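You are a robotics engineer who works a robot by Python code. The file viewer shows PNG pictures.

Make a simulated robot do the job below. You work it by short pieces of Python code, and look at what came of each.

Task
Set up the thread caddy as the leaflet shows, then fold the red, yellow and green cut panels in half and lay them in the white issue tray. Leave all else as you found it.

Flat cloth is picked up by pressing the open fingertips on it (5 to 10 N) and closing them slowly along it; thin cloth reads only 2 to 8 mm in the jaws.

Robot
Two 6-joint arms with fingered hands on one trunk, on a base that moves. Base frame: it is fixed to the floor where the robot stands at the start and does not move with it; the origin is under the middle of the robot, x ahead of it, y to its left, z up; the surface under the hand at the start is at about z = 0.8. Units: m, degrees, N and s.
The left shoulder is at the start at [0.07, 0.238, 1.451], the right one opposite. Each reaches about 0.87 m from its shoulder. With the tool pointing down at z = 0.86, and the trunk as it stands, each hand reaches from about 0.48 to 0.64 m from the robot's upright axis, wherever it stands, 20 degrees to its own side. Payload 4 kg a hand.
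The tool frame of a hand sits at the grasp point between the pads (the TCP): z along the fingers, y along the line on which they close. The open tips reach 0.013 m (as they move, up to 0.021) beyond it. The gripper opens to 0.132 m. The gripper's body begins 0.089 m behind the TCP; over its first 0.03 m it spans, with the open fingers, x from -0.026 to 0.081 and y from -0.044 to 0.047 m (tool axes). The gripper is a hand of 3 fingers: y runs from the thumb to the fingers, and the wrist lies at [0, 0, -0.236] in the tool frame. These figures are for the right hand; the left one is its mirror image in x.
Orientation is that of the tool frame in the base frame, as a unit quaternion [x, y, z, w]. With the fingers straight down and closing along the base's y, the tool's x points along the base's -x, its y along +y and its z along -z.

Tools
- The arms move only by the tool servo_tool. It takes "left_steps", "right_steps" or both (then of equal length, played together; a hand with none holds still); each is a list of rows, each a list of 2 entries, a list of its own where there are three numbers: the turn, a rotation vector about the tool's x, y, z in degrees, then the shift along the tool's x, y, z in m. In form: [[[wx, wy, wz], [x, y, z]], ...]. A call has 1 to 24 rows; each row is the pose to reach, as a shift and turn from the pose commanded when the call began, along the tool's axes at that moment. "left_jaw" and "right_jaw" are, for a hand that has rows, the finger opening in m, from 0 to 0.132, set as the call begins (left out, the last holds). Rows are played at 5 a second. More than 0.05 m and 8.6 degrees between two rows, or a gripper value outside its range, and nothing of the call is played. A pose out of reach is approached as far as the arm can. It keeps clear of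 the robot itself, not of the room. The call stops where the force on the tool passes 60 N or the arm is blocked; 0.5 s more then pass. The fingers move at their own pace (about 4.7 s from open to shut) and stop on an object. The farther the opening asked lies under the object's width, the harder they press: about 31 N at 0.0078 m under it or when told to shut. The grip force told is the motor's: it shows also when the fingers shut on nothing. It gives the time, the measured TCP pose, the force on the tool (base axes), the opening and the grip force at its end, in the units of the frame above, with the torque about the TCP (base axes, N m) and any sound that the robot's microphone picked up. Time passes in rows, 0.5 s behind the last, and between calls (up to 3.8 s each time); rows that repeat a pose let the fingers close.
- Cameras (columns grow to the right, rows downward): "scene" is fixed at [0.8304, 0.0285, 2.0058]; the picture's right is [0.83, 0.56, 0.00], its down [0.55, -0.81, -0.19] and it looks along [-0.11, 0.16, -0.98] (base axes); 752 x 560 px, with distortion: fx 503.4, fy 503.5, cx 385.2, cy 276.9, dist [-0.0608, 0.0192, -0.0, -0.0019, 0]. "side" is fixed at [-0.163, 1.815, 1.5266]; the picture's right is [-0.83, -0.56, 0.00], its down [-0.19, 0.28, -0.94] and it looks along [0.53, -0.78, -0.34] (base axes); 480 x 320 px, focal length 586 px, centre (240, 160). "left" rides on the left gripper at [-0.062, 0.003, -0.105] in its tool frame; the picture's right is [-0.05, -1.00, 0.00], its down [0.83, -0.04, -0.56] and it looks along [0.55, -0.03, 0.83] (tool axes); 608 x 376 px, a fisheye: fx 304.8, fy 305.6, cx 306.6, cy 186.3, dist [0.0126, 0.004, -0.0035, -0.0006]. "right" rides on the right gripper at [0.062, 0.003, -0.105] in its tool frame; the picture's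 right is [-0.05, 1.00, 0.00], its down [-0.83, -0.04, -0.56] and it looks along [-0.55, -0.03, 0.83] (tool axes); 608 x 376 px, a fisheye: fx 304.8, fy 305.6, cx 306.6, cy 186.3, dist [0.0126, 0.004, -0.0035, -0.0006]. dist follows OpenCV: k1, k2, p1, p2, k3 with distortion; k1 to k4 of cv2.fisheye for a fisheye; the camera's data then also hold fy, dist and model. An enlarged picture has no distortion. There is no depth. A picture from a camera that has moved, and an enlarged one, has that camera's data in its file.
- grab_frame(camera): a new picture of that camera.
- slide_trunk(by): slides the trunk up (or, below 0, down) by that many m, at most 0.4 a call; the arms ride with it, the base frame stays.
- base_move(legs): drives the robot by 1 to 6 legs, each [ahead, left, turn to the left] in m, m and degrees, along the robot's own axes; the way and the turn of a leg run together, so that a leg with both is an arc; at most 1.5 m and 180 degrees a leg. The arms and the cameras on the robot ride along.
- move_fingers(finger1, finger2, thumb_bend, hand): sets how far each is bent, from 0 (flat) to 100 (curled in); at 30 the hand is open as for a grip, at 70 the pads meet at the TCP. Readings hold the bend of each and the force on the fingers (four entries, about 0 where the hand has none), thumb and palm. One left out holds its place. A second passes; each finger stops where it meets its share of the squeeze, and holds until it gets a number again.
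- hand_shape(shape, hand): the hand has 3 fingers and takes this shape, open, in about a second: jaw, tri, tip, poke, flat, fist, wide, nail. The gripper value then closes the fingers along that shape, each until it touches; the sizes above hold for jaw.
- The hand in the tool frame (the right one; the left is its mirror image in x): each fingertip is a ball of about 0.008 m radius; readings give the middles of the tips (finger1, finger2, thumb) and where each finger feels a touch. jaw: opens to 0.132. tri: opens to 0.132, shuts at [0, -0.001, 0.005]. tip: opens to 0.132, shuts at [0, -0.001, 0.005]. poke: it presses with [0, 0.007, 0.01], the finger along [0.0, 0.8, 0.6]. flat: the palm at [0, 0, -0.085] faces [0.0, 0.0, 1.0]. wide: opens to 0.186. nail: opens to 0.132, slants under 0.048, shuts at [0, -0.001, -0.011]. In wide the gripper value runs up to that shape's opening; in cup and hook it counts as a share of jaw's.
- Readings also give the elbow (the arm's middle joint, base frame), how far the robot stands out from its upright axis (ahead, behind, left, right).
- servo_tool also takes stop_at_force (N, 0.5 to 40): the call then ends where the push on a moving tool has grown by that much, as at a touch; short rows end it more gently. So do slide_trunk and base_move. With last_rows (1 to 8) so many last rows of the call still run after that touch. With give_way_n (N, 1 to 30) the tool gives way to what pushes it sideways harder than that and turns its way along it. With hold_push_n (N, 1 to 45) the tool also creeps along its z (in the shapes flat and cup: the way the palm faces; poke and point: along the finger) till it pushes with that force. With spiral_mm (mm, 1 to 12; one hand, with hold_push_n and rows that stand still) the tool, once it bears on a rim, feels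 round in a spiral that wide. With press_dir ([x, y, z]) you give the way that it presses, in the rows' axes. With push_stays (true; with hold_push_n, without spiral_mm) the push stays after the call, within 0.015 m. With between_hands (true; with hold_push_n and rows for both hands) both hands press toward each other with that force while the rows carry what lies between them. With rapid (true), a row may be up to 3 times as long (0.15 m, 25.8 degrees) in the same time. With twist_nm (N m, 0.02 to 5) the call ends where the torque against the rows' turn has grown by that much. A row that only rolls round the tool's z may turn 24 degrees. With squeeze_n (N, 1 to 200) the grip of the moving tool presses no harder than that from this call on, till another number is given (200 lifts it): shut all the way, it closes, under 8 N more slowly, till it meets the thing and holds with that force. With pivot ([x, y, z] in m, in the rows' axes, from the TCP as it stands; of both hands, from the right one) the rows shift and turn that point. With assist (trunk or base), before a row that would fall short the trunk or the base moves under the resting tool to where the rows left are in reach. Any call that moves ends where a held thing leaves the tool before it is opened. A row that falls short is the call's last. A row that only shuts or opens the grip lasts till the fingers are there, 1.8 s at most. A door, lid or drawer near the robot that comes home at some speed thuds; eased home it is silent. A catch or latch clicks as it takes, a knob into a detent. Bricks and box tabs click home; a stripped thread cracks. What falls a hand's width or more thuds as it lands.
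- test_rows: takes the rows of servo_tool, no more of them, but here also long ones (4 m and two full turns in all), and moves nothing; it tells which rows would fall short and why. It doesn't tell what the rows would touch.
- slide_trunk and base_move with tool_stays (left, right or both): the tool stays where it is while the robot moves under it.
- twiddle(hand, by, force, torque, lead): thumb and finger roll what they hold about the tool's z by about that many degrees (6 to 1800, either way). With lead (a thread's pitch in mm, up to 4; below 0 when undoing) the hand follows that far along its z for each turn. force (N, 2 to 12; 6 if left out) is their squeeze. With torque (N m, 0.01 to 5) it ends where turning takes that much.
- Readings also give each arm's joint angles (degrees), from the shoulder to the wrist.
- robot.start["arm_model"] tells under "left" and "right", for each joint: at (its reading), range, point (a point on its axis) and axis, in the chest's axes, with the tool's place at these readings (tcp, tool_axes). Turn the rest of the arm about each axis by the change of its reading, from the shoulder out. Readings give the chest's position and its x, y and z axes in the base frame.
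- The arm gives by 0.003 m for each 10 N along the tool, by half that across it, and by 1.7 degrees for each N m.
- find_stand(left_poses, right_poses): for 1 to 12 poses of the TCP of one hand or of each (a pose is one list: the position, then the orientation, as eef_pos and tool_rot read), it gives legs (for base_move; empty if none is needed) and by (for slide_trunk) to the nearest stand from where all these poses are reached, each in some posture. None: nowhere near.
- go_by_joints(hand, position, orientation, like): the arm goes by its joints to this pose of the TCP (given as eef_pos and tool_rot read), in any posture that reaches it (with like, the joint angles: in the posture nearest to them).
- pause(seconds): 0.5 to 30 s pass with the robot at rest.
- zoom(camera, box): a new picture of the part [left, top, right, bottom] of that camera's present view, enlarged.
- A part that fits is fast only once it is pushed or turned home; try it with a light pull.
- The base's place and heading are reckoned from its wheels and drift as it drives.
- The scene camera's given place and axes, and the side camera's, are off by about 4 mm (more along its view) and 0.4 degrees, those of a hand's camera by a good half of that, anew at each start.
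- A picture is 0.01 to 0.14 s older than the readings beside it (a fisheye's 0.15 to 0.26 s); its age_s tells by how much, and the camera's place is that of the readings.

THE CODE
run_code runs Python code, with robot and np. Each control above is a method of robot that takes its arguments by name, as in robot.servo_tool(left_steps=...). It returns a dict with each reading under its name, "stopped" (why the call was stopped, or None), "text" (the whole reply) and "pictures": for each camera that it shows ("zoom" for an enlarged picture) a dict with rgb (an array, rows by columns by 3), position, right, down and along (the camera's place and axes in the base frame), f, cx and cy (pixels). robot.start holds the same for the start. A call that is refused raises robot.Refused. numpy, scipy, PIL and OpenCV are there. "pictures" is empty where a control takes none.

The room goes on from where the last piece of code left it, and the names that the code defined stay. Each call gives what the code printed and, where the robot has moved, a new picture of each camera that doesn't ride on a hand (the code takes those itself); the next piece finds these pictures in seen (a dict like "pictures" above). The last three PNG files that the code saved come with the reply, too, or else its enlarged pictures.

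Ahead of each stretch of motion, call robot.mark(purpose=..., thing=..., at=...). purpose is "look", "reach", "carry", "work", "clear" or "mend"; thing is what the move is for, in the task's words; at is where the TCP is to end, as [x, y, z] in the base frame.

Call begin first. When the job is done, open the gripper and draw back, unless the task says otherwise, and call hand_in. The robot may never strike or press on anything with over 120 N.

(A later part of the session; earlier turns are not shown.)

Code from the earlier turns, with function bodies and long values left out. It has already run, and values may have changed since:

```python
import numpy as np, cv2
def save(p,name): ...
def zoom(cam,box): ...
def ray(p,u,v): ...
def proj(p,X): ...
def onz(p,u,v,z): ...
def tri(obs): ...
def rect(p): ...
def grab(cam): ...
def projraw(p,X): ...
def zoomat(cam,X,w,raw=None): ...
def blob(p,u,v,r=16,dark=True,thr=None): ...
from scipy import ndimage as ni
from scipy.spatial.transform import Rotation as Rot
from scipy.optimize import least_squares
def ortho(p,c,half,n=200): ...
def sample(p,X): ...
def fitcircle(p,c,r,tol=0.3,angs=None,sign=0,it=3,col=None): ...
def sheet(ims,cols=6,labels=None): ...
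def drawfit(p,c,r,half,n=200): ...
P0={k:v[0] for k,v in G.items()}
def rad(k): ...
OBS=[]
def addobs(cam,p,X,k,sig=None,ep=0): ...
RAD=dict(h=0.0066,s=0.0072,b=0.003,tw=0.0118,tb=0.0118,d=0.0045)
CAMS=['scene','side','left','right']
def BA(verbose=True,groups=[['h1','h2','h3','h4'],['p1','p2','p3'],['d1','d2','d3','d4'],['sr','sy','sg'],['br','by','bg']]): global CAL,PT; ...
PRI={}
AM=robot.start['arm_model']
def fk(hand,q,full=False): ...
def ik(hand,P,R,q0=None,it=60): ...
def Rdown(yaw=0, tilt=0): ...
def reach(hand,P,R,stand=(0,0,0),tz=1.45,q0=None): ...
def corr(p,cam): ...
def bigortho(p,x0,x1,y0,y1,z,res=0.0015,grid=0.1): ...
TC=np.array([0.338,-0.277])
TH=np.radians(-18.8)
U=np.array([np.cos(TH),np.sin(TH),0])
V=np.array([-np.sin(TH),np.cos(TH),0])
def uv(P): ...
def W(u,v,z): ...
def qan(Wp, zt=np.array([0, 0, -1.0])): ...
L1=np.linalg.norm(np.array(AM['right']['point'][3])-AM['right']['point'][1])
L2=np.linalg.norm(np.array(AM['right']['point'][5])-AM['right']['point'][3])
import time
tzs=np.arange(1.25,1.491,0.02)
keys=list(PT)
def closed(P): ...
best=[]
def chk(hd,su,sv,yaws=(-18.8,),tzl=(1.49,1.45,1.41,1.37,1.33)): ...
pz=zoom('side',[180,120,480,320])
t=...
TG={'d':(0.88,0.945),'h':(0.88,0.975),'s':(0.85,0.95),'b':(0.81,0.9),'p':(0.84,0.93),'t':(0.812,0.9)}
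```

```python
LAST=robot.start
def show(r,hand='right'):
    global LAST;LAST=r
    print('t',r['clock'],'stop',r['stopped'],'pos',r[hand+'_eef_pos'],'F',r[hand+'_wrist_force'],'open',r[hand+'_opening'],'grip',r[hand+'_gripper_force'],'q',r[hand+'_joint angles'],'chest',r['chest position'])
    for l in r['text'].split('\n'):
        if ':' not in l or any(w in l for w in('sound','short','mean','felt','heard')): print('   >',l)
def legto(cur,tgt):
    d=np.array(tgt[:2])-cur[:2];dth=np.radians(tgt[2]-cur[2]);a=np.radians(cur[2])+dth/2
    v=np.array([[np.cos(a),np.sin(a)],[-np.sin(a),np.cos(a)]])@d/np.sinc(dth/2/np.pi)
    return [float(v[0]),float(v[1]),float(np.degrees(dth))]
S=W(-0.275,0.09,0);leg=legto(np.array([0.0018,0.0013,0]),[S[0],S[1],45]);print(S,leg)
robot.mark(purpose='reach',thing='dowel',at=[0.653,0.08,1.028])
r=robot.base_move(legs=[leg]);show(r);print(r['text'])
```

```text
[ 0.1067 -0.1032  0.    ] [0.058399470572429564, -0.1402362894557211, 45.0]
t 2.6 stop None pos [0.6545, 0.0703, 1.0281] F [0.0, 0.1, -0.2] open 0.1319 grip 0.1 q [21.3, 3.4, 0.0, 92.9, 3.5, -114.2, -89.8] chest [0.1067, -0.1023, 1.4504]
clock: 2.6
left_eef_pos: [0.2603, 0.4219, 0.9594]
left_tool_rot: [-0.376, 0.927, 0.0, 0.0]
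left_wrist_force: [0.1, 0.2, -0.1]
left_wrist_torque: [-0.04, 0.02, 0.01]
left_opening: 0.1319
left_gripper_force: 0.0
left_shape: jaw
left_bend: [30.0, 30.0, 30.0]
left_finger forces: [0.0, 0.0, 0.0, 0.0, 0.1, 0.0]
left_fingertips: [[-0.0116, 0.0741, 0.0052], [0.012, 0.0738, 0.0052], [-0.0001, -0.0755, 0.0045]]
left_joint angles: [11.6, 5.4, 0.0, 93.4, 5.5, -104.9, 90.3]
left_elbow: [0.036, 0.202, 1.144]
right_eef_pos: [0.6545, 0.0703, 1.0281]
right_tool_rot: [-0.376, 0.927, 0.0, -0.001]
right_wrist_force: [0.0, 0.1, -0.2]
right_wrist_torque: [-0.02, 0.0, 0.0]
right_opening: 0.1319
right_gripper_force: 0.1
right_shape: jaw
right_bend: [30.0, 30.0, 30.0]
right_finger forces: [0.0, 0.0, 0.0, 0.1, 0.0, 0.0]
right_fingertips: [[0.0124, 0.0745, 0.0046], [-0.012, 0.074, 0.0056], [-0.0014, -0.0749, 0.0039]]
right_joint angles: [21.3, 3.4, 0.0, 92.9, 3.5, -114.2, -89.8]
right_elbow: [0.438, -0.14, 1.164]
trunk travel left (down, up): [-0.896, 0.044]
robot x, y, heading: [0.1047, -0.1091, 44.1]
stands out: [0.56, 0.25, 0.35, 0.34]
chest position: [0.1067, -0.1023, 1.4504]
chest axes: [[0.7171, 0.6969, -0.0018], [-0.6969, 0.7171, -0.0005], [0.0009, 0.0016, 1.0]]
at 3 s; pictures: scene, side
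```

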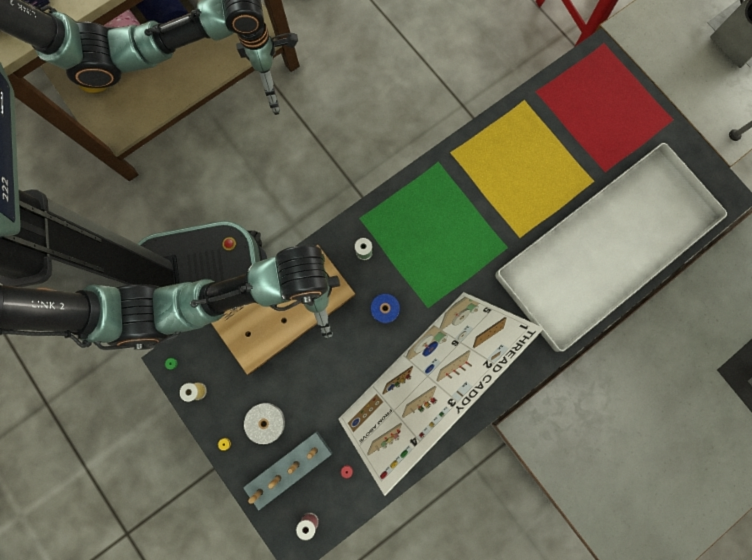

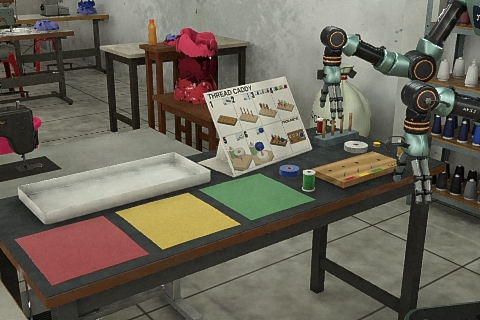

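```python
EP=1;EPT={0:np.zeros(3),1:np.zeros(3)};EPC={0:np.zeros(2),1:np.array([0.105,-0.109])}
def told(X,ep=None,T=None):
    ep=EP if ep is None else ep;T=EPT[ep] if T is None else T;c,s=np.cos(T[2]),np.sin(T[2]);X=np.array(X,float)
    d=X[...,:2]-EPC[ep];X[...,:2]=np.stack([c*d[...,0]-s*d[...,1],s*d[...,0]+c*d[...,1]],-1)+EPC[ep]+T[:2];return X
def true(X,ep=None):
    ep=EP if ep is None else ep;T=EPT[ep];c,s=np.cos(-T[2]),np.sin(-T[2]);X=np.array(X,float)
    d=X[...,:2]-EPC[ep]-T[:2];X[...,:2]=np.stack([c*d[...,0]-s*d[...,1],s*d[...,0]+c*d[...,1]],-1)+EPC[ep];return X
GROUPS=[['h1','h2','h3','h4'],['p1','p2','p3'],['d1','d2','d3','d4'],['sr','sy','sg'],['br','by','bg']]
def BA(verbose=True,only=None):
    global CAL,PT,VW
    keys=sorted({o['k'] for o in OBS});eps=sorted(e for e in EPT if e>0)
    vk=lambda o:(o['cam'],)+tuple(np.round(o['pos'],4))
    views=sorted({vk(o) for o in OBS if o['cam'] in('left','right')})
    n1=24+3*len(eps);n2=n1+3*len(keys)
    x0=np.r_[np.concatenate([CAL[c] for c in CAMS]),np.concatenate([EPT[e] for e in eps]),np.concatenate([PT.get(k,P0.get(k)) for k in keys]),np.zeros(6*len(views))]
    ci=np.array([CAMS.index(o['cam']) for o in OBS]);ki=np.array([keys.index(o['k']) for o in OBS]);ei=np.array([o['ep'] for o in OBS])
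    vi=np.array([views.index(vk(o)) if o['cam'] in('left','right') else len(views) for o in OBS])
    Rm=np.array([o['R'] for o in OBS]);Pm=np.array([o['pos'] for o in OBS]);Dm=np.array([o['d'] for o in OBS]);Sg=np.array([o['sig'] for o in OBS])
    Pp=np.array([P0[k] for k in keys]);cs=np.concatenate([np.r_[np.ones(3)*np.radians(0.35),.004,.004,.007]*(1 if i<2 else .55) for i in range(4)])
    def res(x):
        C=x[:24].reshape(4,6);X=x[n1:n2].reshape(-1,3);Vw=np.vstack([x[n2:].reshape(-1,6),np.zeros(6)])
        Xo=X[ki].copy()
        for j,e in enumerate(eps): Xo[ei==e]=told(Xo[ei==e],e,x[24+3*j:27+3*j])
        c=C[ci]+Vw[vi]
        d=np.einsum('nji,nj->ni',Rm,Xo-Pm)-c[:,3:];d=Rot.from_rotvec(-c[:,:3]).apply(d);d/=np.linalg.norm(d,axis=1)[:,None]
        r=[((d-Dm)/Sg[:,None]).ravel(),x[:24]/cs,x[24:n1]/0.03,((X-Pp)/0.05).ravel(),(Vw[:-1]/np.r_[np.ones(3)*0.0012,np.ones(3)*0.0004]).ravel()]
        for g in GROUPS:
            g=[keys.index(k) for k in g if k in keys]
            if len(g)>1: r.append((X[g,2]-X[g,2].mean())/0.0001)
        r.append([(X[keys.index(k),ax]-val)/s for k,(ax,val,s) in PRI.items()])
        return np.concatenate(r)
    s=least_squares(res,x0,x_scale=0.001,loss='soft_l1',f_scale=2)
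    x=s.x;cov=np.linalg.inv(s.jac.T@s.jac);sd=np.sqrt(np.diag(cov))
    CAL={c:x[6*i:6*i+6] for i,c in enumerate(CAMS)};PT={k:x[n1+3*i:n1+3+3*i] for i,k in enumerate(keys)}
    for j,e in enumerate(eps): EPT[e]=x[24+3*j:27+3*j]
    VW={v:x[n2+6*i:n2+6*i+6] for i,v in enumerate(views)}
    if verbose:
        for i,c in enumerate(CAMS):
            if c=='right' or only is None: print(c,np.degrees(CAL[c][:3]),CAL[c][3:]*1000,'sd',np.round(np.degrees(sd[6*i:6*i+3]),2),np.round(sd[6*i+3:6*i+6]*1000,1))
        print('ep',{e:(np.round(EPT[e][:2]*1000,1),round(np.degrees(EPT[e][2]),2)) for e in eps})
        for i,k in enumerate(keys):
            if only is None or k in only: print(k,'told',told(PT[k]),np.round(sd[n1+3*i:n1+3+3*i]*1000,1))
        r=res(x)[:3*len(OBS)].reshape(-1,3);n=np.linalg.norm(r,axis=1)
        print('rms',np.sqrt((n**2).mean()),[(i,o['cam'],o['k'],round(a,1)) for i,(o,a) in enumerate(zip(OBS,n)) if a>2])
def ringsearch(p,c,r,rng,sign=0):
    # coarse search for a circle of radius r near c
    n=121;half=rng+1.5*r;im=ni.gaussian_filter(ortho(p,c,half,n).astype(float),(0.8,0.8,0));s=(n-1)/(2*half)
    gy,gx=np.gradient(im,axis=(0,1));a=np.radians(np.arange(0,360,10));m=int(rng*s);o=np.arange(-m,m+1)+(n-1)//2
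    I,J=np.meshgrid(o,o,indexing='ij');sc=[]
    for t in a:
        ii=np.clip(np.round(I+r*s*np.sin(t)).astype(int),0,n-1);jj=np.clip(np.round(J+r*s*np.cos(t)).astype(int),0,n-1)
        g=gy[ii,jj]*np.sin(t)+gx[ii,jj]*np.cos(t);sc.append(np.sqrt(np.linalg.norm(g,axis=-1)))
    sc=np.mean(sc,0);i,j=np.unravel_index(sc.argmax(),sc.shape)
    return np.array(c)+np.array([-(o[i]-(n-1)/2),-(o[j]-(n-1)/2),0])/s
def measure(cam,keys,rng=0.006,fn='a.png',w=None):
    global PEND
    raw=grab(cam);PEND={};ims=[];labs=[];hand=cam in('left','right')
    for k in keys.split():
        X=told(PT[k]) if hand else PT[k]
        u,v=projraw(corr(raw,cam),X)
        if not(-5<u<raw['rgb'].shape[1]+5 and -5<v<raw['rgb'].shape[0]+5): print(k,'out of view');continue
        p=zoomat(cam,X,w or (90 if hand else 100),raw);pc=corr(p,cam)
        c=ringsearch(pc,X,rad(k),rng);c2,r,e=fitcircle(pc,c,rad(k),0.2)
        u,v=proj(pc,c2);PEND[k]=(cam,p,p['position']+ray(p,u,v))
        print(k,'at',c2,'d mm',np.round((c2-X)[:2]*1000,1),'dia',round(r*2000,2),'e',round(e*1000,2))
        ims.append(drawfit(pc,c2,r,max(0.014,rad(k)*1.5),160));labs.append(k)
    save(sheet(ims,min(8,len(ims)),labs),fn);return raw
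def accept(keys,sig=None):
    for k in keys.split():
        cam,p,X=PEND[k];addobs(cam,p,X,k,sig,EP if cam in('left','right') else 0)
RAD.update(h=0.00675,s=0.0073)
raw=measure('right','h1 h2 h3 h4 sg tb br sy tw',0.01);save(cv2.resize(raw['rgb'],None,fx=2,fy=2),'b.png')
```

```text
h1 at [0.6194 0.1058 0.8297] d mm [ 0.7 -6.9] dia 13.39 e 0.05
h2 at [0.5978 0.0445 0.8297] d mm [ 0.1 -6.6] dia 13.33 e 0.05
h3 out of view
h4 out of view
sg at [0.6373 0.2277 0.8602] d mm [ 1.9 -7.1] dia 14.67 e 0.03
tb at [0.7571 0.1384 0.8201] d mm [ 1.2 -8.4] dia 24.06 e 0.04
br at [ 0.8899 -0.222   0.811 ] d mm [ -2.  -10.1] dia 5.68 e 0.1
sy out of view
tw out of view
at 3 s; pictures: a.png, b.png
```

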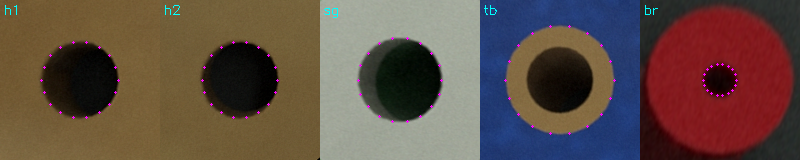

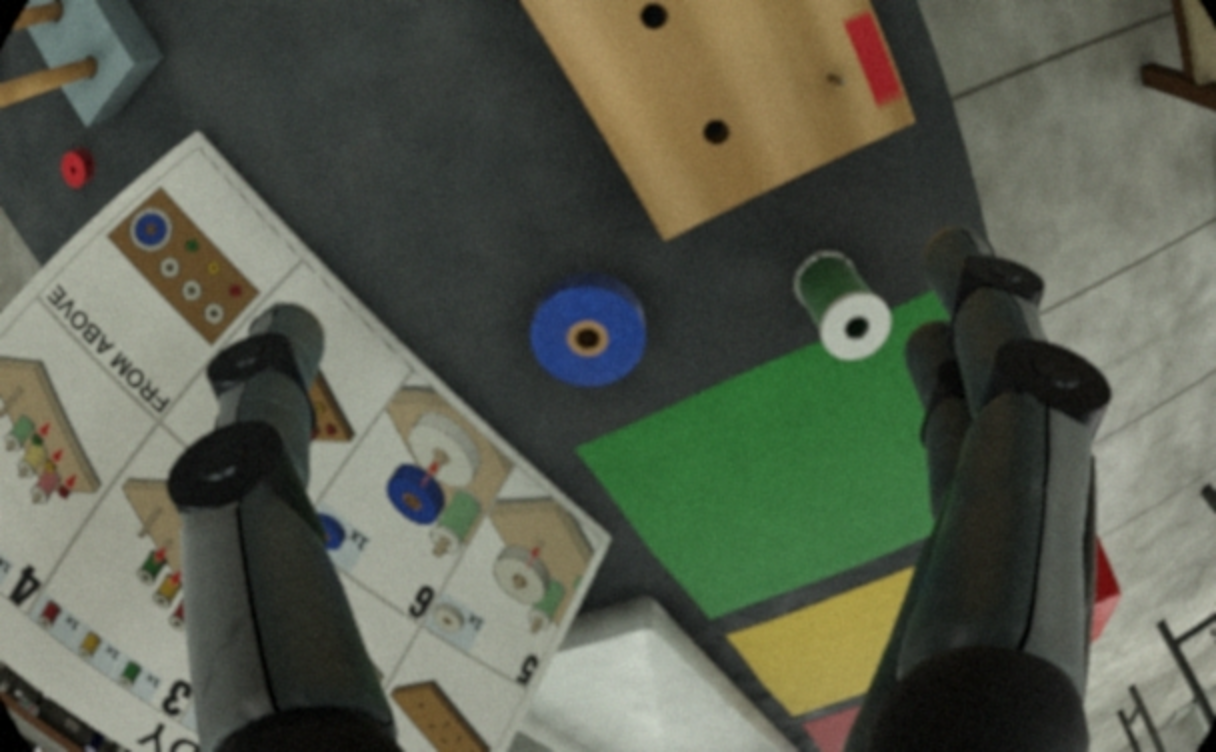

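```python
accept('h1 h2 sg tb br');BA(only=['d1','h1'])
from scipy.spatial.transform import Slerp
def pose(hand='right',r=None):
    r=r or LAST
    return np.array(r[hand+'_eef_pos'],float),Rot.from_quat(r[hand+'_tool_rot']).as_matrix()
def path(P,R,wps,step=0.04,rstep=7.5,blend=0.03,n=None,ease=True):
    # wps: list of (pos,R or None); rounded corners, eased ends
    pts=[P]+[np.array(w[0],float) for w in wps];Rs=[R]
    for w in wps: Rs.append(w[1] if w[1] is not None else None)
    L=np.r_[0,np.cumsum([np.linalg.norm(b-a)+1e-5 for a,b in zip(pts,pts[1:])])]
    if Rs[-1] is None: Rs[-1]=[x for x in Rs if x is not None][-1]
    kn=[i for i,x in enumerate(Rs) if x is not None];sl=Slerp(L[kn],Rot.from_matrix([Rs[i] for i in kn]))
    s=np.linspace(0,L[-1],600);X=np.stack([np.interp(s,L,[p[k] for p in pts]) for k in range(3)],1)
    for i in range(1,len(pts)-1):
        b=min(blend,(L[i]-L[i-1])/2,(L[i+1]-L[i])/2);m=np.abs(s-L[i])<b
        a=pts[i]+(pts[i-1]-pts[i])*b/(L[i]-L[i-1]);c=pts[i]+(pts[i+1]-pts[i])*b/(L[i+1]-L[i]);t=((s[m]-L[i]+b)/(2*b))[:,None]
        X[m]=(1-t)**2*a+2*t*(1-t)*pts[i]+t**2*c
    Q=sl(np.clip(s,0,L[-1]));c=np.r_[0,np.cumsum(np.maximum(np.linalg.norm(np.diff(X,axis=0),axis=1)/step,np.degrees((Q[:-1].inv()*Q[1:]).magnitude())/rstep)+1e-9)]
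    N=n or max(1,int(np.ceil(c[-1]+(1.2 if ease and c[-1]>1.5 else 0))))
    w=np.ones(N)
    if ease and N>2: w[0]=0.5;w[-1]=0.35
    tt=np.cumsum(w)/w.sum()*c[-1];si=np.interp(tt,c,s)
    return [(np.array([np.interp(a,s,X[:,k]) for k in range(3)]),sl(min(a,L[-1])).as_matrix()) for a in si]
def rows_of(P,R,ps):
    return [[list(map(float,np.degrees(Rot.from_matrix(R.T@r).as_rotvec()))),list(map(float,R.T@(p-P)))] for p,r in ps]
def go(wps,hand='right',jaw=None,hold=0,test=False,step=0.04,rstep=7.5,blend=0.03,n=None,ease=True,**kw):
    P,R=pose(hand);rows=rows_of(P,R,path(P,R,wps,step,rstep,blend,n,ease));rows+=[rows[-1]]*hold
    a={hand+'_steps':rows}
    if test:
        r=robot.test_rows(**a);print(len(rows),r['text']);return r
    if jaw is not None: a[hand+'_jaw']=jaw
    r=robot.servo_tool(**a,**kw);show(r,hand);return r
YAW=71.0
T=told(PT['d1']);T[2]=0.94
go([(T+[-0.03,0.02,0.02],None),(T,Rdown(YAW))],test=True)
robot.mark(purpose='reach',thing='dowel',at=[T[0],T[1],0.883])
r=go([(T+[-0.03,0.02,0.02],None),(T,Rdown(YAW))],jaw=0.05)
raw=measure('right','d1 d2 d3 br tw h1 h2 h3 h4 tb sg',0.004);save(cv2.resize(raw['rgb'],None,fx=2,fy=2),'b.png')
print(r['right_fingertips'],r['right_tool_rot'])
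```

```text
right [-0.0054 -0.0032  0.0189] [0.141  0.5561 0.793 ] sd [0.11 0.11 0.13] [1.9 1.9 2.2]
ep {1: (array([-1.6, -1.7]), np.float64(-0.56))}
d1 told [ 0.8018 -0.2182  0.9079] [2.2 2.  2.5]
h1 told [0.6193 0.1061 0.8299] [1.9 1.6 2.7]
rms 0.3604204120440063 []
10 every row is in reach
right fingertips at the last pose, as now bent (base frame): [[0.728, -0.206, 0.936], [0.736, -0.184, 0.936], [0.873, -0.243, 0.937]]
t 5.8 stop None pos [0.8017, -0.2184, 0.9409] F [0.1, 0.0, 0.2] open 0.049 grip 0.1 q [5.6, 47.1, 0.0, 71.7, 47.3, -83.2, -130.0] chest [0.1084, -0.1035, 1.4504]
d1 at [ 0.802  -0.2177  0.9079] d mm [0.3 0.5] dia 9.37 e 0.09
d2 at [ 0.7851 -0.2654  0.9079] d mm [ 0.2 -0.1] dia 9.03 e 0.02
d3 out of view
br at [ 0.8897 -0.2211  0.8112] d mm [ 0.4 -0. ] dia 5.95 e 0.02
tw at [ 0.6709 -0.2362  0.82  ] d mm [-0.3 -0.1] dia 23.97 e 0.04
h1 at [0.6183 0.1082 0.8299] d mm [-1.   2.2] dia 13.62 e 0.29
h2 at [0.5973 0.0457 0.8299] d mm [-0.4  1. ] dia 13.29 e 0.08
h3 at [ 0.5755 -0.0158  0.8298] d mm [-0.5  0.8] dia 13.34 e 0.07
h4 at [ 0.5235 -0.0878  0.8298] d mm [-0.8  0.6] dia 13.48 e 0.08
tb at [0.7571 0.1392 0.8203] d mm [0.2 0.5] dia 24.08 e 0.1
sg at [0.6384 0.2289 0.8603] d mm [1.2 1.1] dia 14.95 e 0.24
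[[0.0116, 0.033, 0.0052], [-0.0123, 0.033, 0.0051], [0.0001, -0.0344, 0.0039]] [-0.579, 0.815, 0.0, -0.001]
at 6 s; pictures: scene, side, a.png, b.png
```

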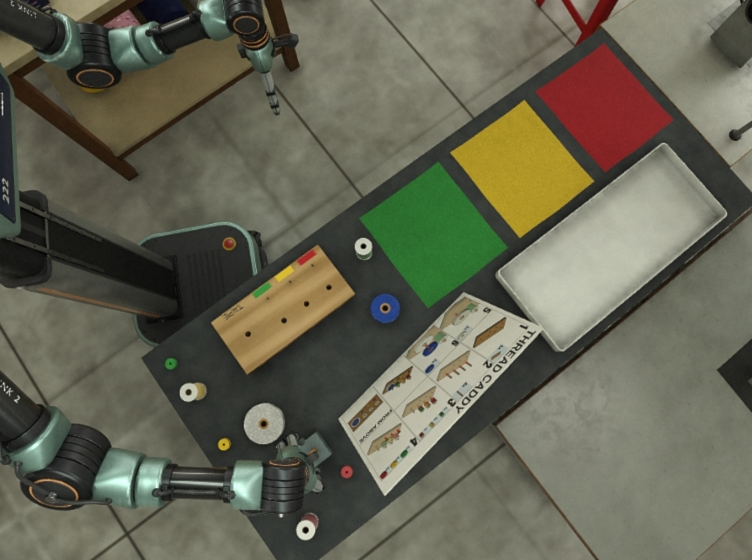

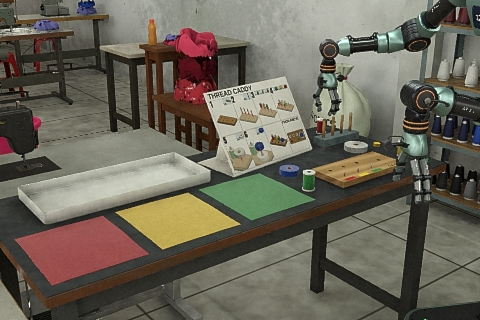

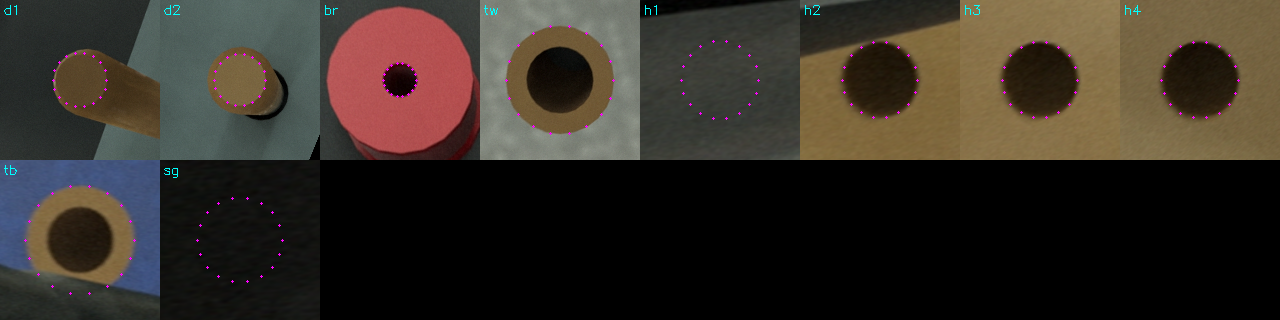

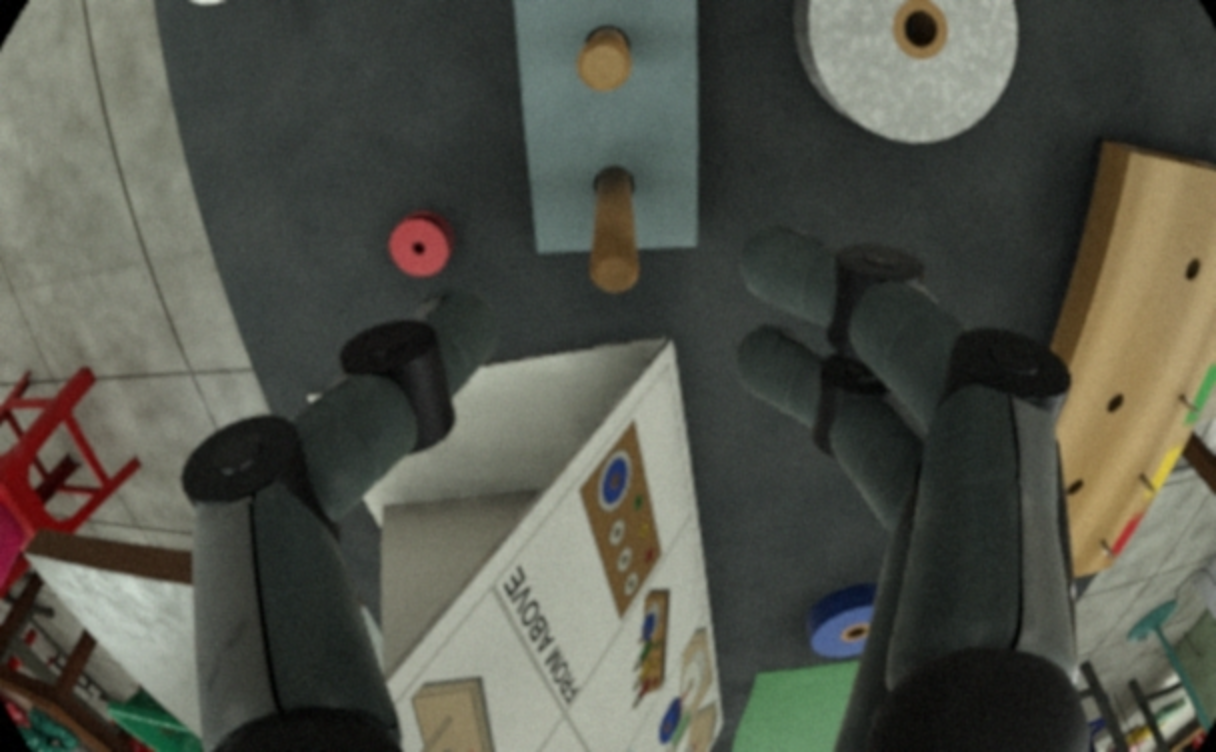

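```python
accept('d2 br tw h2 h3 h4 tb');accept('d1',0.003);BA(only=['d1','d2','h1','h4'])
def tips(hand='right'):
    P,R=pose(hand);return P+np.array(LAST[hand+'_fingertips'])@R.T
def bright(im,g=0.6): return (255*(im/255.)**g).astype(np.uint8)
p=zoom('right',[195,60,435,210]);pc=corr(p,'right');im=bright(p['rgb']).copy()
for t in tips():
    d=t-pc['position'];D=np.linalg.norm(d);d/=D;a=np.cross(d,[1,0,0]);a/=np.linalg.norm(a);b=np.cross(d,a)
    for th in np.radians(np.arange(0,360,12)):
        u,v=proj(pc,t+0.008*(a*np.cos(th)+b*np.sin(th)));cv2.circle(im,(int(round(u)),int(round(v))),1,(255,0,255),-1)
save(cv2.resize(im,None,fx=2,fy=2),'a.png')
```

```text
right [-0.0297 -0.0208  0.0015] [0.1524 0.7624 1.0559] sd [0.09 0.09 0.11] [1.4 1.7 2. ]
ep {1: (array([-1.5, -1.3]), np.float64(-0.57))}
d1 told [ 0.8021 -0.2179  0.9083] [1.3 1.3 2.3]
d2 told [ 0.7852 -0.2651  0.9083] [1.3 1.3 2.3]
h1 told [0.6197 0.1061 0.8302] [1.6 1.5 2.3]
h4 told [ 0.5248 -0.0882  0.8302] [1.6 1.4 2.3]
rms 0.3559666957123016 []
at 6 s; pictures: a.png
```

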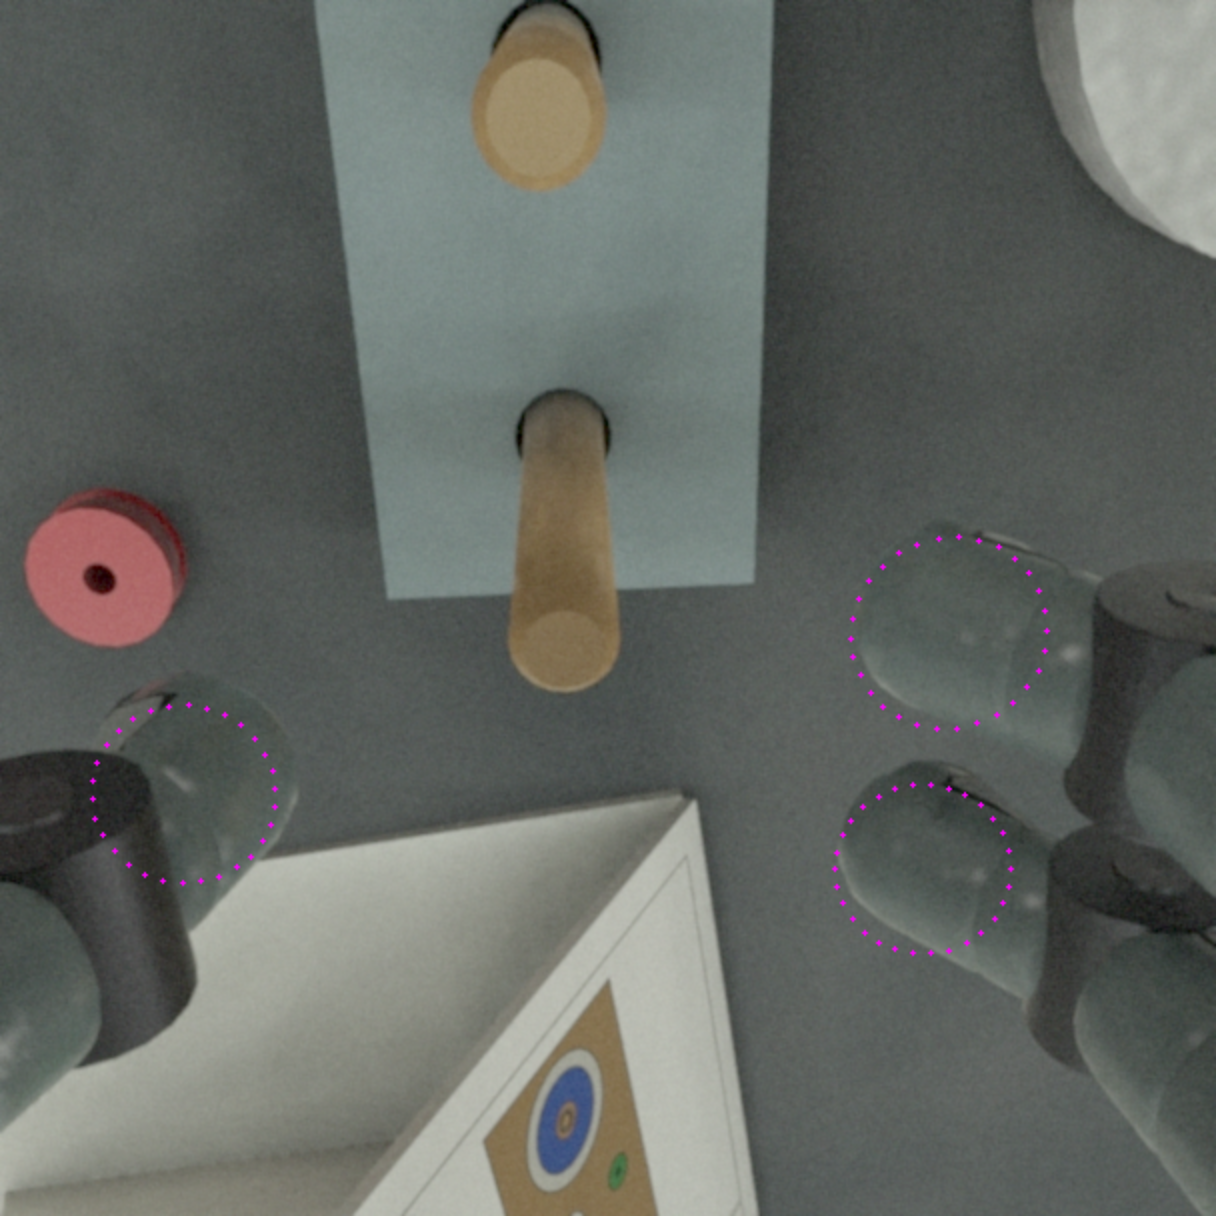

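```python
# fingertips as fixed points for the camera fit
for i,(t,(du,dv)) in enumerate(zip(tips(),[(5,-14),(3,-21),(11,-20)])):
    u,v=proj(pc,t)+np.array([du,dv])/2;k='tip%d'%i
    P0[k]=true(t);addobs('right',p,p['position']+ray(p,u,v),k,0.004,EP);OBS[-1]['fix']=t.copy()
import inspect
def BA(verbose=True,only=None):
    global CAL,PT,VW
    keys=sorted({o['k'] for o in OBS if 'fix' not in o});eps=sorted(e for e in EPT if e>0)
    vk=lambda o:(o['cam'],)+tuple(np.round(o['pos'],4))
    mov=lambda o:o['cam'] in('left','right') and 'fix' not in o
    views=sorted({vk(o) for o in OBS if mov(o)})
    n1=24+3*len(eps);n2=n1+3*len(keys)
    x0=np.r_[np.concatenate([CAL[c] for c in CAMS]),np.concatenate([EPT[e] for e in eps]),np.concatenate([PT.get(k,P0.get(k)) for k in keys]),np.zeros(6*len(views))]
    ci=np.array([CAMS.index(o['cam']) for o in OBS]);ki=np.array([keys.index(o['k']) if 'fix' not in o else 0 for o in OBS]);ei=np.array([o['ep'] for o in OBS])
    fx=np.array(['fix' in o for o in OBS]);FX=np.array([o['fix'] for o in OBS if 'fix' in o])
    vi=np.array([views.index(vk(o)) if mov(o) else len(views) for o in OBS])
    Rm=np.array([o['R'] for o in OBS]);Pm=np.array([o['pos'] for o in OBS]);Dm=np.array([o['d'] for o in OBS]);Sg=np.array([o['sig'] for o in OBS])
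    Pp=np.array([P0[k] for k in keys]);cs=np.concatenate([np.r_[np.ones(3)*np.radians(0.35),.004,.004,.007]*(1 if i<2 else .55) for i in range(4)])
    def res(x):
        C=x[:24].reshape(4,6);X=x[n1:n2].reshape(-1,3);Vw=np.vstack([x[n2:].reshape(-1,6),np.zeros(6)])
        Xo=X[ki].copy()
        for j,e in enumerate(eps): Xo[ei==e]=told(Xo[ei==e],e,x[24+3*j:27+3*j])
        Xo[fx]=FX
        c=C[ci]+Vw[vi]
        d=np.einsum('nji,nj->ni',Rm,Xo-Pm)-c[:,3:];d=Rot.from_rotvec(-c[:,:3]).apply(d);d/=np.linalg.norm(d,axis=1)[:,None]
        r=[((d-Dm)/Sg[:,None]).ravel(),x[:24]/cs,x[24:n1]/0.03,((X-Pp)/0.05).ravel(),(Vw[:-1]/np.r_[np.ones(3)*0.0012,np.ones(3)*0.0004]).ravel()]
        for g in GROUPS:
            g=[keys.index(k) for k in g if k in keys]
            if len(g)>1: r.append((X[g,2]-X[g,2].mean())/0.0001)
        r.append([(X[keys.index(k),ax]-val)/s for k,(ax,val,s) in PRI.items()])
        return np.concatenate(r)
    s=least_squares(res,x0,x_scale=0.001,loss='soft_l1',f_scale=2)
    x=s.x;cov=np.linalg.inv(s.jac.T@s.jac);sd=np.sqrt(np.diag(cov))
    CAL={c:x[6*i:6*i+6] for i,c in enumerate(CAMS)};PT.update({k:x[n1+3*i:n1+3+3*i] for i,k in enumerate(keys)})
    for j,e in enumerate(eps): EPT[e]=x[24+3*j:27+3*j]
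    VW={v:x[n2+6*i:n2+6*i+6] for i,v in enumerate(views)}
    if verbose:
        for i,c in enumerate(CAMS):
            if c=='right' or only is None: print(c,np.degrees(CAL[c][:3]),CAL[c][3:]*1000,'sd',np.round(np.degrees(sd[6*i:6*i+3]),2),np.round(sd[6*i+3:6*i+6]*1000,1))
        print('ep',{e:(np.round(EPT[e][:2]*1000,1),round(np.degrees(EPT[e][2]),2)) for e in eps})
        for i,k in enumerate(keys):
            if only is None or k in only: print(k,'told',told(PT[k]),np.round(sd[n1+3*i:n1+3+3*i]*1000,1))
        r=res(x)[:3*len(OBS)].reshape(-1,3);n=np.linalg.norm(r,axis=1)
        print('rms',np.sqrt((n**2).mean()),[(i,o['cam'],o['k'],round(a,1)) for i,(o,a) in enumerate(zip(OBS,n)) if a>2])
BA(only=['d1','d2','h1','h4'])
Rg=Rdown(YAW);T=told(PT['d1'])-Rg[:,1]*0.003;T[2]=0.883
robot.mark(purpose='reach',thing='dowel',at=list(T))
r=go([(T,Rg)],jaw=0.024,step=0.025)
r=robot.servo_tool(right_steps=[[[0,0,0],[0,0,0]]],right_jaw=0,squeeze_n=15);show(r);print(r['text'])
p=zoom('right',[195,60,435,260]);save(cv2.resize(bright(p['rgb']),None,fx=1.5,fy=1.5),'a.png')
```

```text
right [-0.0349 -0.0096 -0.0162] [-0.5225  2.4547 -0.084 ] sd [0.09 0.09 0.1 ] [0.4 0.4 1. ]
ep {1: (array([-1. , -0.4]), np.float64(-0.57))}
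d1 told [ 0.803  -0.2175  0.9103] [1.  0.8 1. ]
d2 told [ 0.7862 -0.2646  0.9103] [0.9 0.8 1. ]
h1 told [0.6207 0.1062 0.8323] [1.1 0.9 1.1]
h4 told [ 0.5259 -0.0881  0.8322] [0.8 0.7 1.1]
rms 0.35945552800045966 []
t 7.1 stop None pos [0.8061, -0.2187, 0.8823] F [-0.1, 0.2, 0.0] open 0.022 grip 0.1 q [10.8, 40.3, 0.0, 58.3, 40.7, -76.2, -137.4] chest [0.1083, -0.1036, 1.4504]
t 8.8 stop None pos [0.8065, -0.2189, 0.8824] F [0.3, 0.0, 0.1] open 0.0 grip 14.9 q [10.7, 40.3, 0.0, 58.4, 40.7, -76.2, -137.4] chest [0.1085, -0.1035, 1.4504]
   > left_mean force: [-0.08, 0.16, 0.13]
   > right_mean force: [0.03, 0.12, 0.14]
clock: 8.8
left_eef_pos: [0.2622, 0.4214, 0.9595]
left_tool_rot: [-0.376, 0.927, 0.0, -0.001]
left_wrist_force: [-0.1, 0.0, 0.2]
left_mean force: [-0.08, 0.16, 0.13]
left_wrist_torque: [0.0, -0.02, 0.01]
left_opening: 0.1319
left_gripper_force: 0.1
left_shape: jaw
left_bend: [30.0, 30.0, 30.0]
left_finger forces: [0.1, 0.0, 0.0, 0.0, 0.1, 0.1]
left_fingertips: [[-0.0116, 0.0741, 0.0052], [0.012, 0.0738, 0.0052], [-0.0001, -0.0755, 0.0045]]
left_joint angles: [11.8, 5.4, 0.0, 93.2, 5.5, -104.9, 90.3]
left_elbow: [0.037, 0.202, 1.145]
right_eef_pos: [0.8065, -0.2189, 0.8824]
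right_tool_rot: [-0.582, 0.813, -0.001, 0.001]
right_wrist_force: [0.3, 0.0, 0.1]
right_mean force: [0.03, 0.12, 0.14]
right_wrist_torque: [-0.03, -0.01, 0.0]
right_opening: 0.0
right_gripper_force: 14.9
right_shape: jaw
right_bend: [72.0, 72.0, 72.0]
right_finger forces: [0.0, 10.2, 0.0, 0.0, 0.0, 0.0]
right_fingertips: [[0.0119, 0.0031, 0.0025], [-0.0119, 0.0038, 0.0028], [0.0006, -0.0014, 0.0002]]
right_touch: [-, [-0.0053, 0.0084, -0.0011], -]
right_joint angles: [10.7, 40.3, 0.0, 58.4, 40.7, -76.2, -137.4]
right_elbow: [0.519, -0.323, 1.216]
right joints allow a turn about the tool's z of: [310.0, -30.0]
trunk travel left (down, up): [-0.896, 0.044]
robot x, y, heading: [0.1048, -0.1091, 44.1]
stands out: [0.57, 0.25, 0.35, 0.62]
chest position: [0.1085, -0.1035, 1.4504]
chest axes: [[0.7173, 0.6968, -0.0022], [-0.6968, 0.7173, 0.0009], [0.0022, 0.0008, 1.0]]
at 9 s; pictures: scene, side, a.png
```

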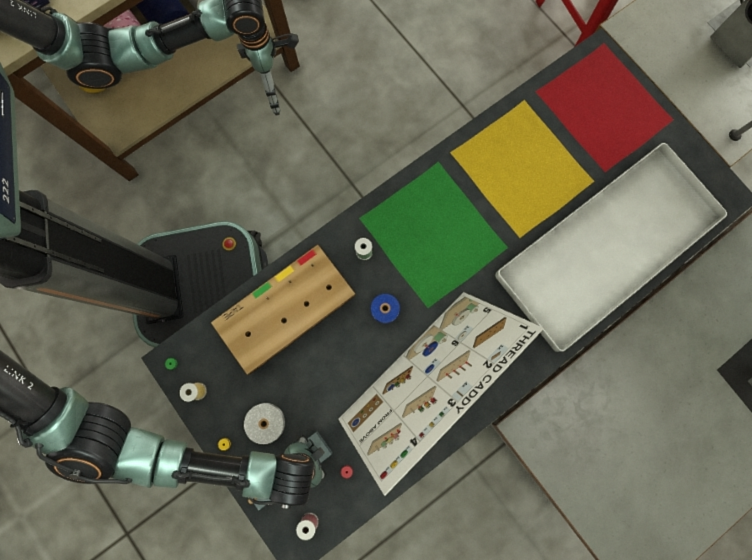

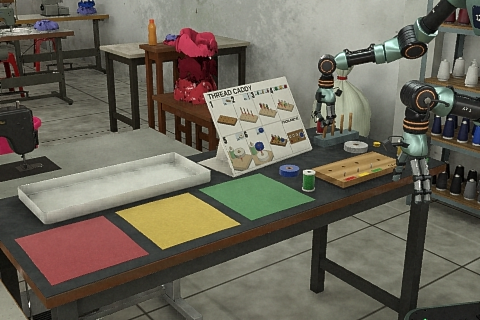

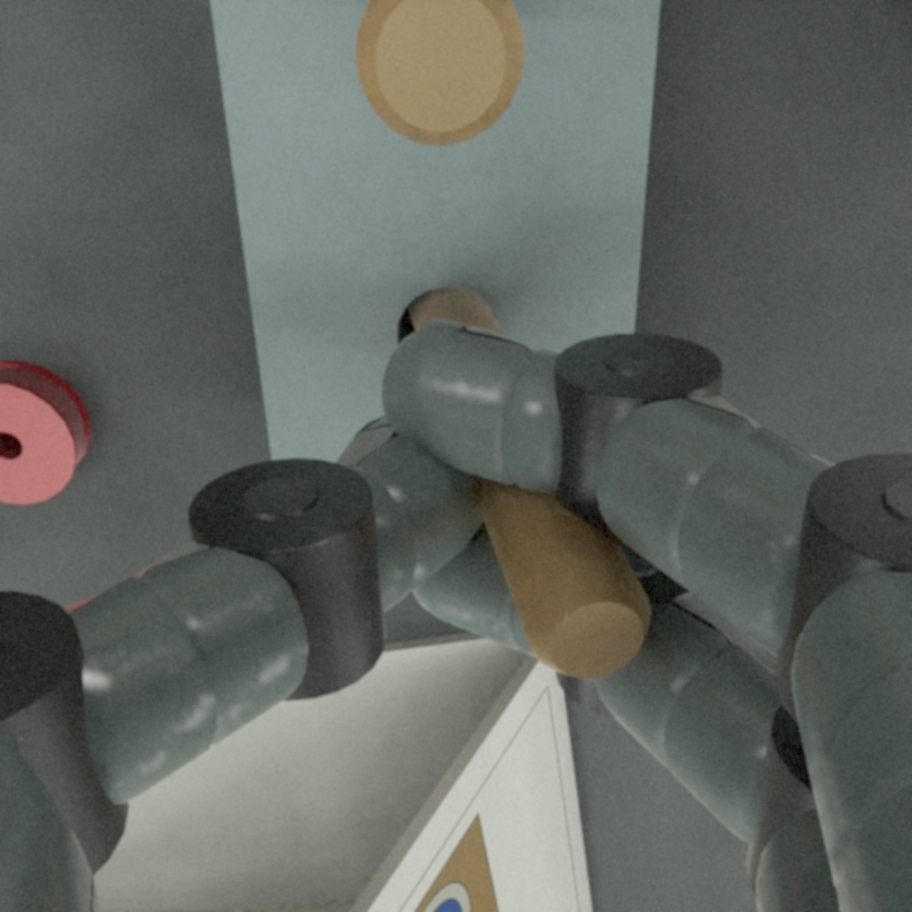

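```python
def fshow(r,hand='right'): print(r[hand+'_bend'],r[hand+'_finger forces'],r[hand+'_fingertips'],r.get(hand+'_touch'),r[hand+'_wrist_torque'])
r=robot.pause(seconds=0.5);show(r);fshow(r)
pc=corr(p,'right');P,R=pose()
def intool(X,hand='right'): P,R=pose(hand);return R.T@(np.asarray(X)-P)
for z in(0.908,0.910,0.912): print('top',intool(onz(pc,594/1.5,637/1.5,z)))
c,rr,e=fitcircle(pc,onz(pc,594/1.5,637/1.5,0.91),0.0045,0.15);print(intool(c),rr,e)
print('hole',intool(onz(pc,443/1.5,326/1.5,0.834)))
print('d2',onz(pc,441/1.5,60/1.5,0.9103),told(PT['d2']))
save(zoomat('side',[0.8,-0.22,0.89],60),'b.png');save(zoomat('scene',[0.79,-0.25,0.86],120),'c.png')
```

```text
t 9.3 stop None pos [0.8064, -0.2189, 0.8824] F [0.3, -0.1, 0.1] open 0.0 grip 14.8 q [10.7, 40.3, 0.0, 58.4, 40.7, -76.2, -137.4] chest [0.1085, -0.1035, 1.4504]
   > left_mean force: [-0.09, 0.13, 0.13]
   > right_mean force: [0.23, 0.0, 0.06]
[72.0, 72.0, 72.0] [0.1, 10.2, 0.0, 0.1, 0.0, 0.0] [[0.0119, 0.0031, 0.0025], [-0.0119, 0.0038, 0.0028], [-0.0004, -0.0025, 0.0014]] [None, [-0.0059, 0.0071, -0.0001], None] [-0.03, -0.02, 0.0]
top [-0.0023  0.0157 -0.0256]
top [-0.0007  0.0154 -0.0276]
top [ 0.0009  0.015  -0.0296]
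[-0.001   0.0154 -0.0276] 0.004565060927901206 0.0001591126056381979
hole [0.0018 0.0023 0.0484]
d2 [ 0.7876 -0.2651  0.9103] [ 0.7862 -0.2646  0.9103]
at 9 s; pictures: scene, side, b.png, c.png
```

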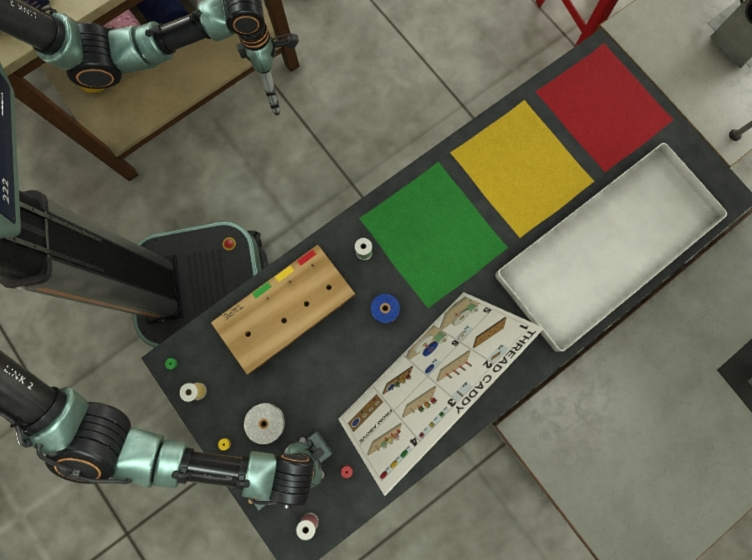

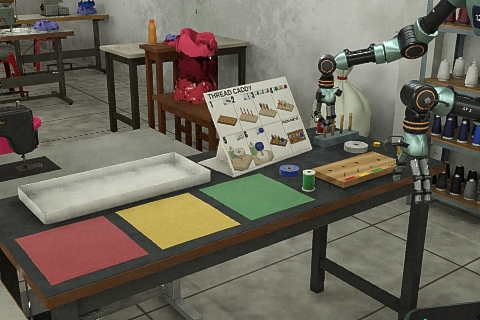

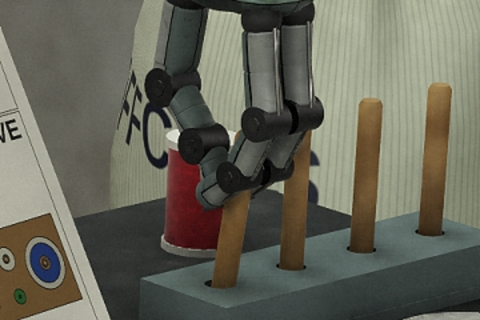

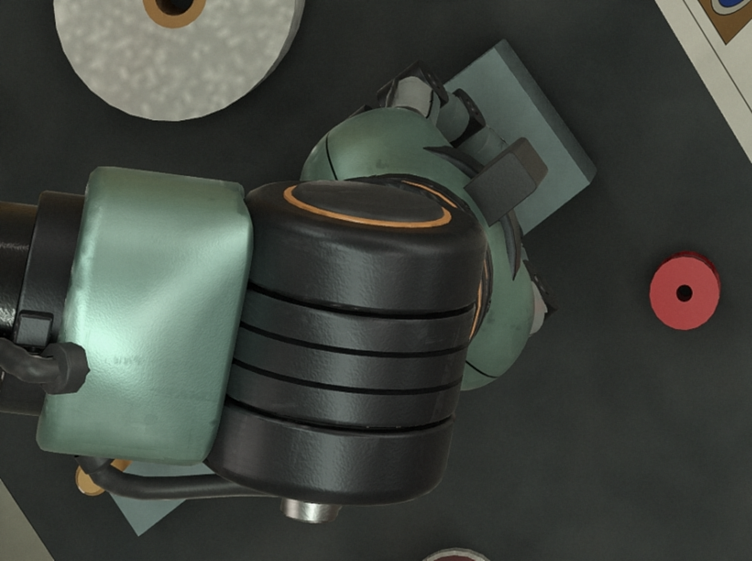

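```python
P,R=pose();T=P-R[:,1]*0.011
robot.mark(purpose='mend',thing='dowel',at=list(T))
r=go([(T,R)],n=2,stop_at_force=3);fshow(r)
if r['stopped'] is None:
    r=robot.move_fingers(finger1=58,hand='right');show(r);fshow(r)
p=zoom('right',[195,60,435,260]);save(cv2.resize(bright(p['rgb']),None,fx=1.5,fy=1.5),'a.png')
save(zoomat('side',[0.8,-0.22,0.89],60),'b.png')
```

```text
t 10.2 stop None pos [0.8169, -0.2225, 0.882] F [-0.2, 0.2, 0.1] open 0.0 grip 14.9 q [13.6, 40.1, 0.0, 54.2, 40.2, -75.6, -139.9] chest [0.1087, -0.1033, 1.4504]
[72.0, 72.0, 72.0] [0.0, 0.0, 0.0, 0.0, 0.0, 0.0] [[0.0119, 0.0031, 0.0025], [-0.0119, 0.0038, 0.0028], [-0.0004, -0.0025, 0.0014]] None [-0.03, 0.01, 0.0]
t 11.5 stop None pos [0.8167, -0.2228, 0.8827] F [-0.3, -0.1, 0.1] open 0.0118 grip 1.6 q [13.5, 40.2, 0.0, 54.5, 40.0, -75.8, -139.7] chest [0.1084, -0.1037, 1.4504]
   > left_mean force: [-0.11, 0.12, 0.15]
   > right_mean force: [-0.08, 0.04, 0.04]
[59.0, 71.0, 72.0] [1.9, 1.4, 0.0, 0.0, 0.0, 0.0] [[0.0116, 0.0251, 0.0068], [-0.0121, 0.0061, 0.0041], [0.0004, 0.0025, -0.0001]] [[0.0064, 0.0234, 0.0067], [-0.004, 0.0219, -0.0092], None] [-0.08, -0.02, 0.0]
at 11 s; pictures: scene, side, a.png, b.png
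```

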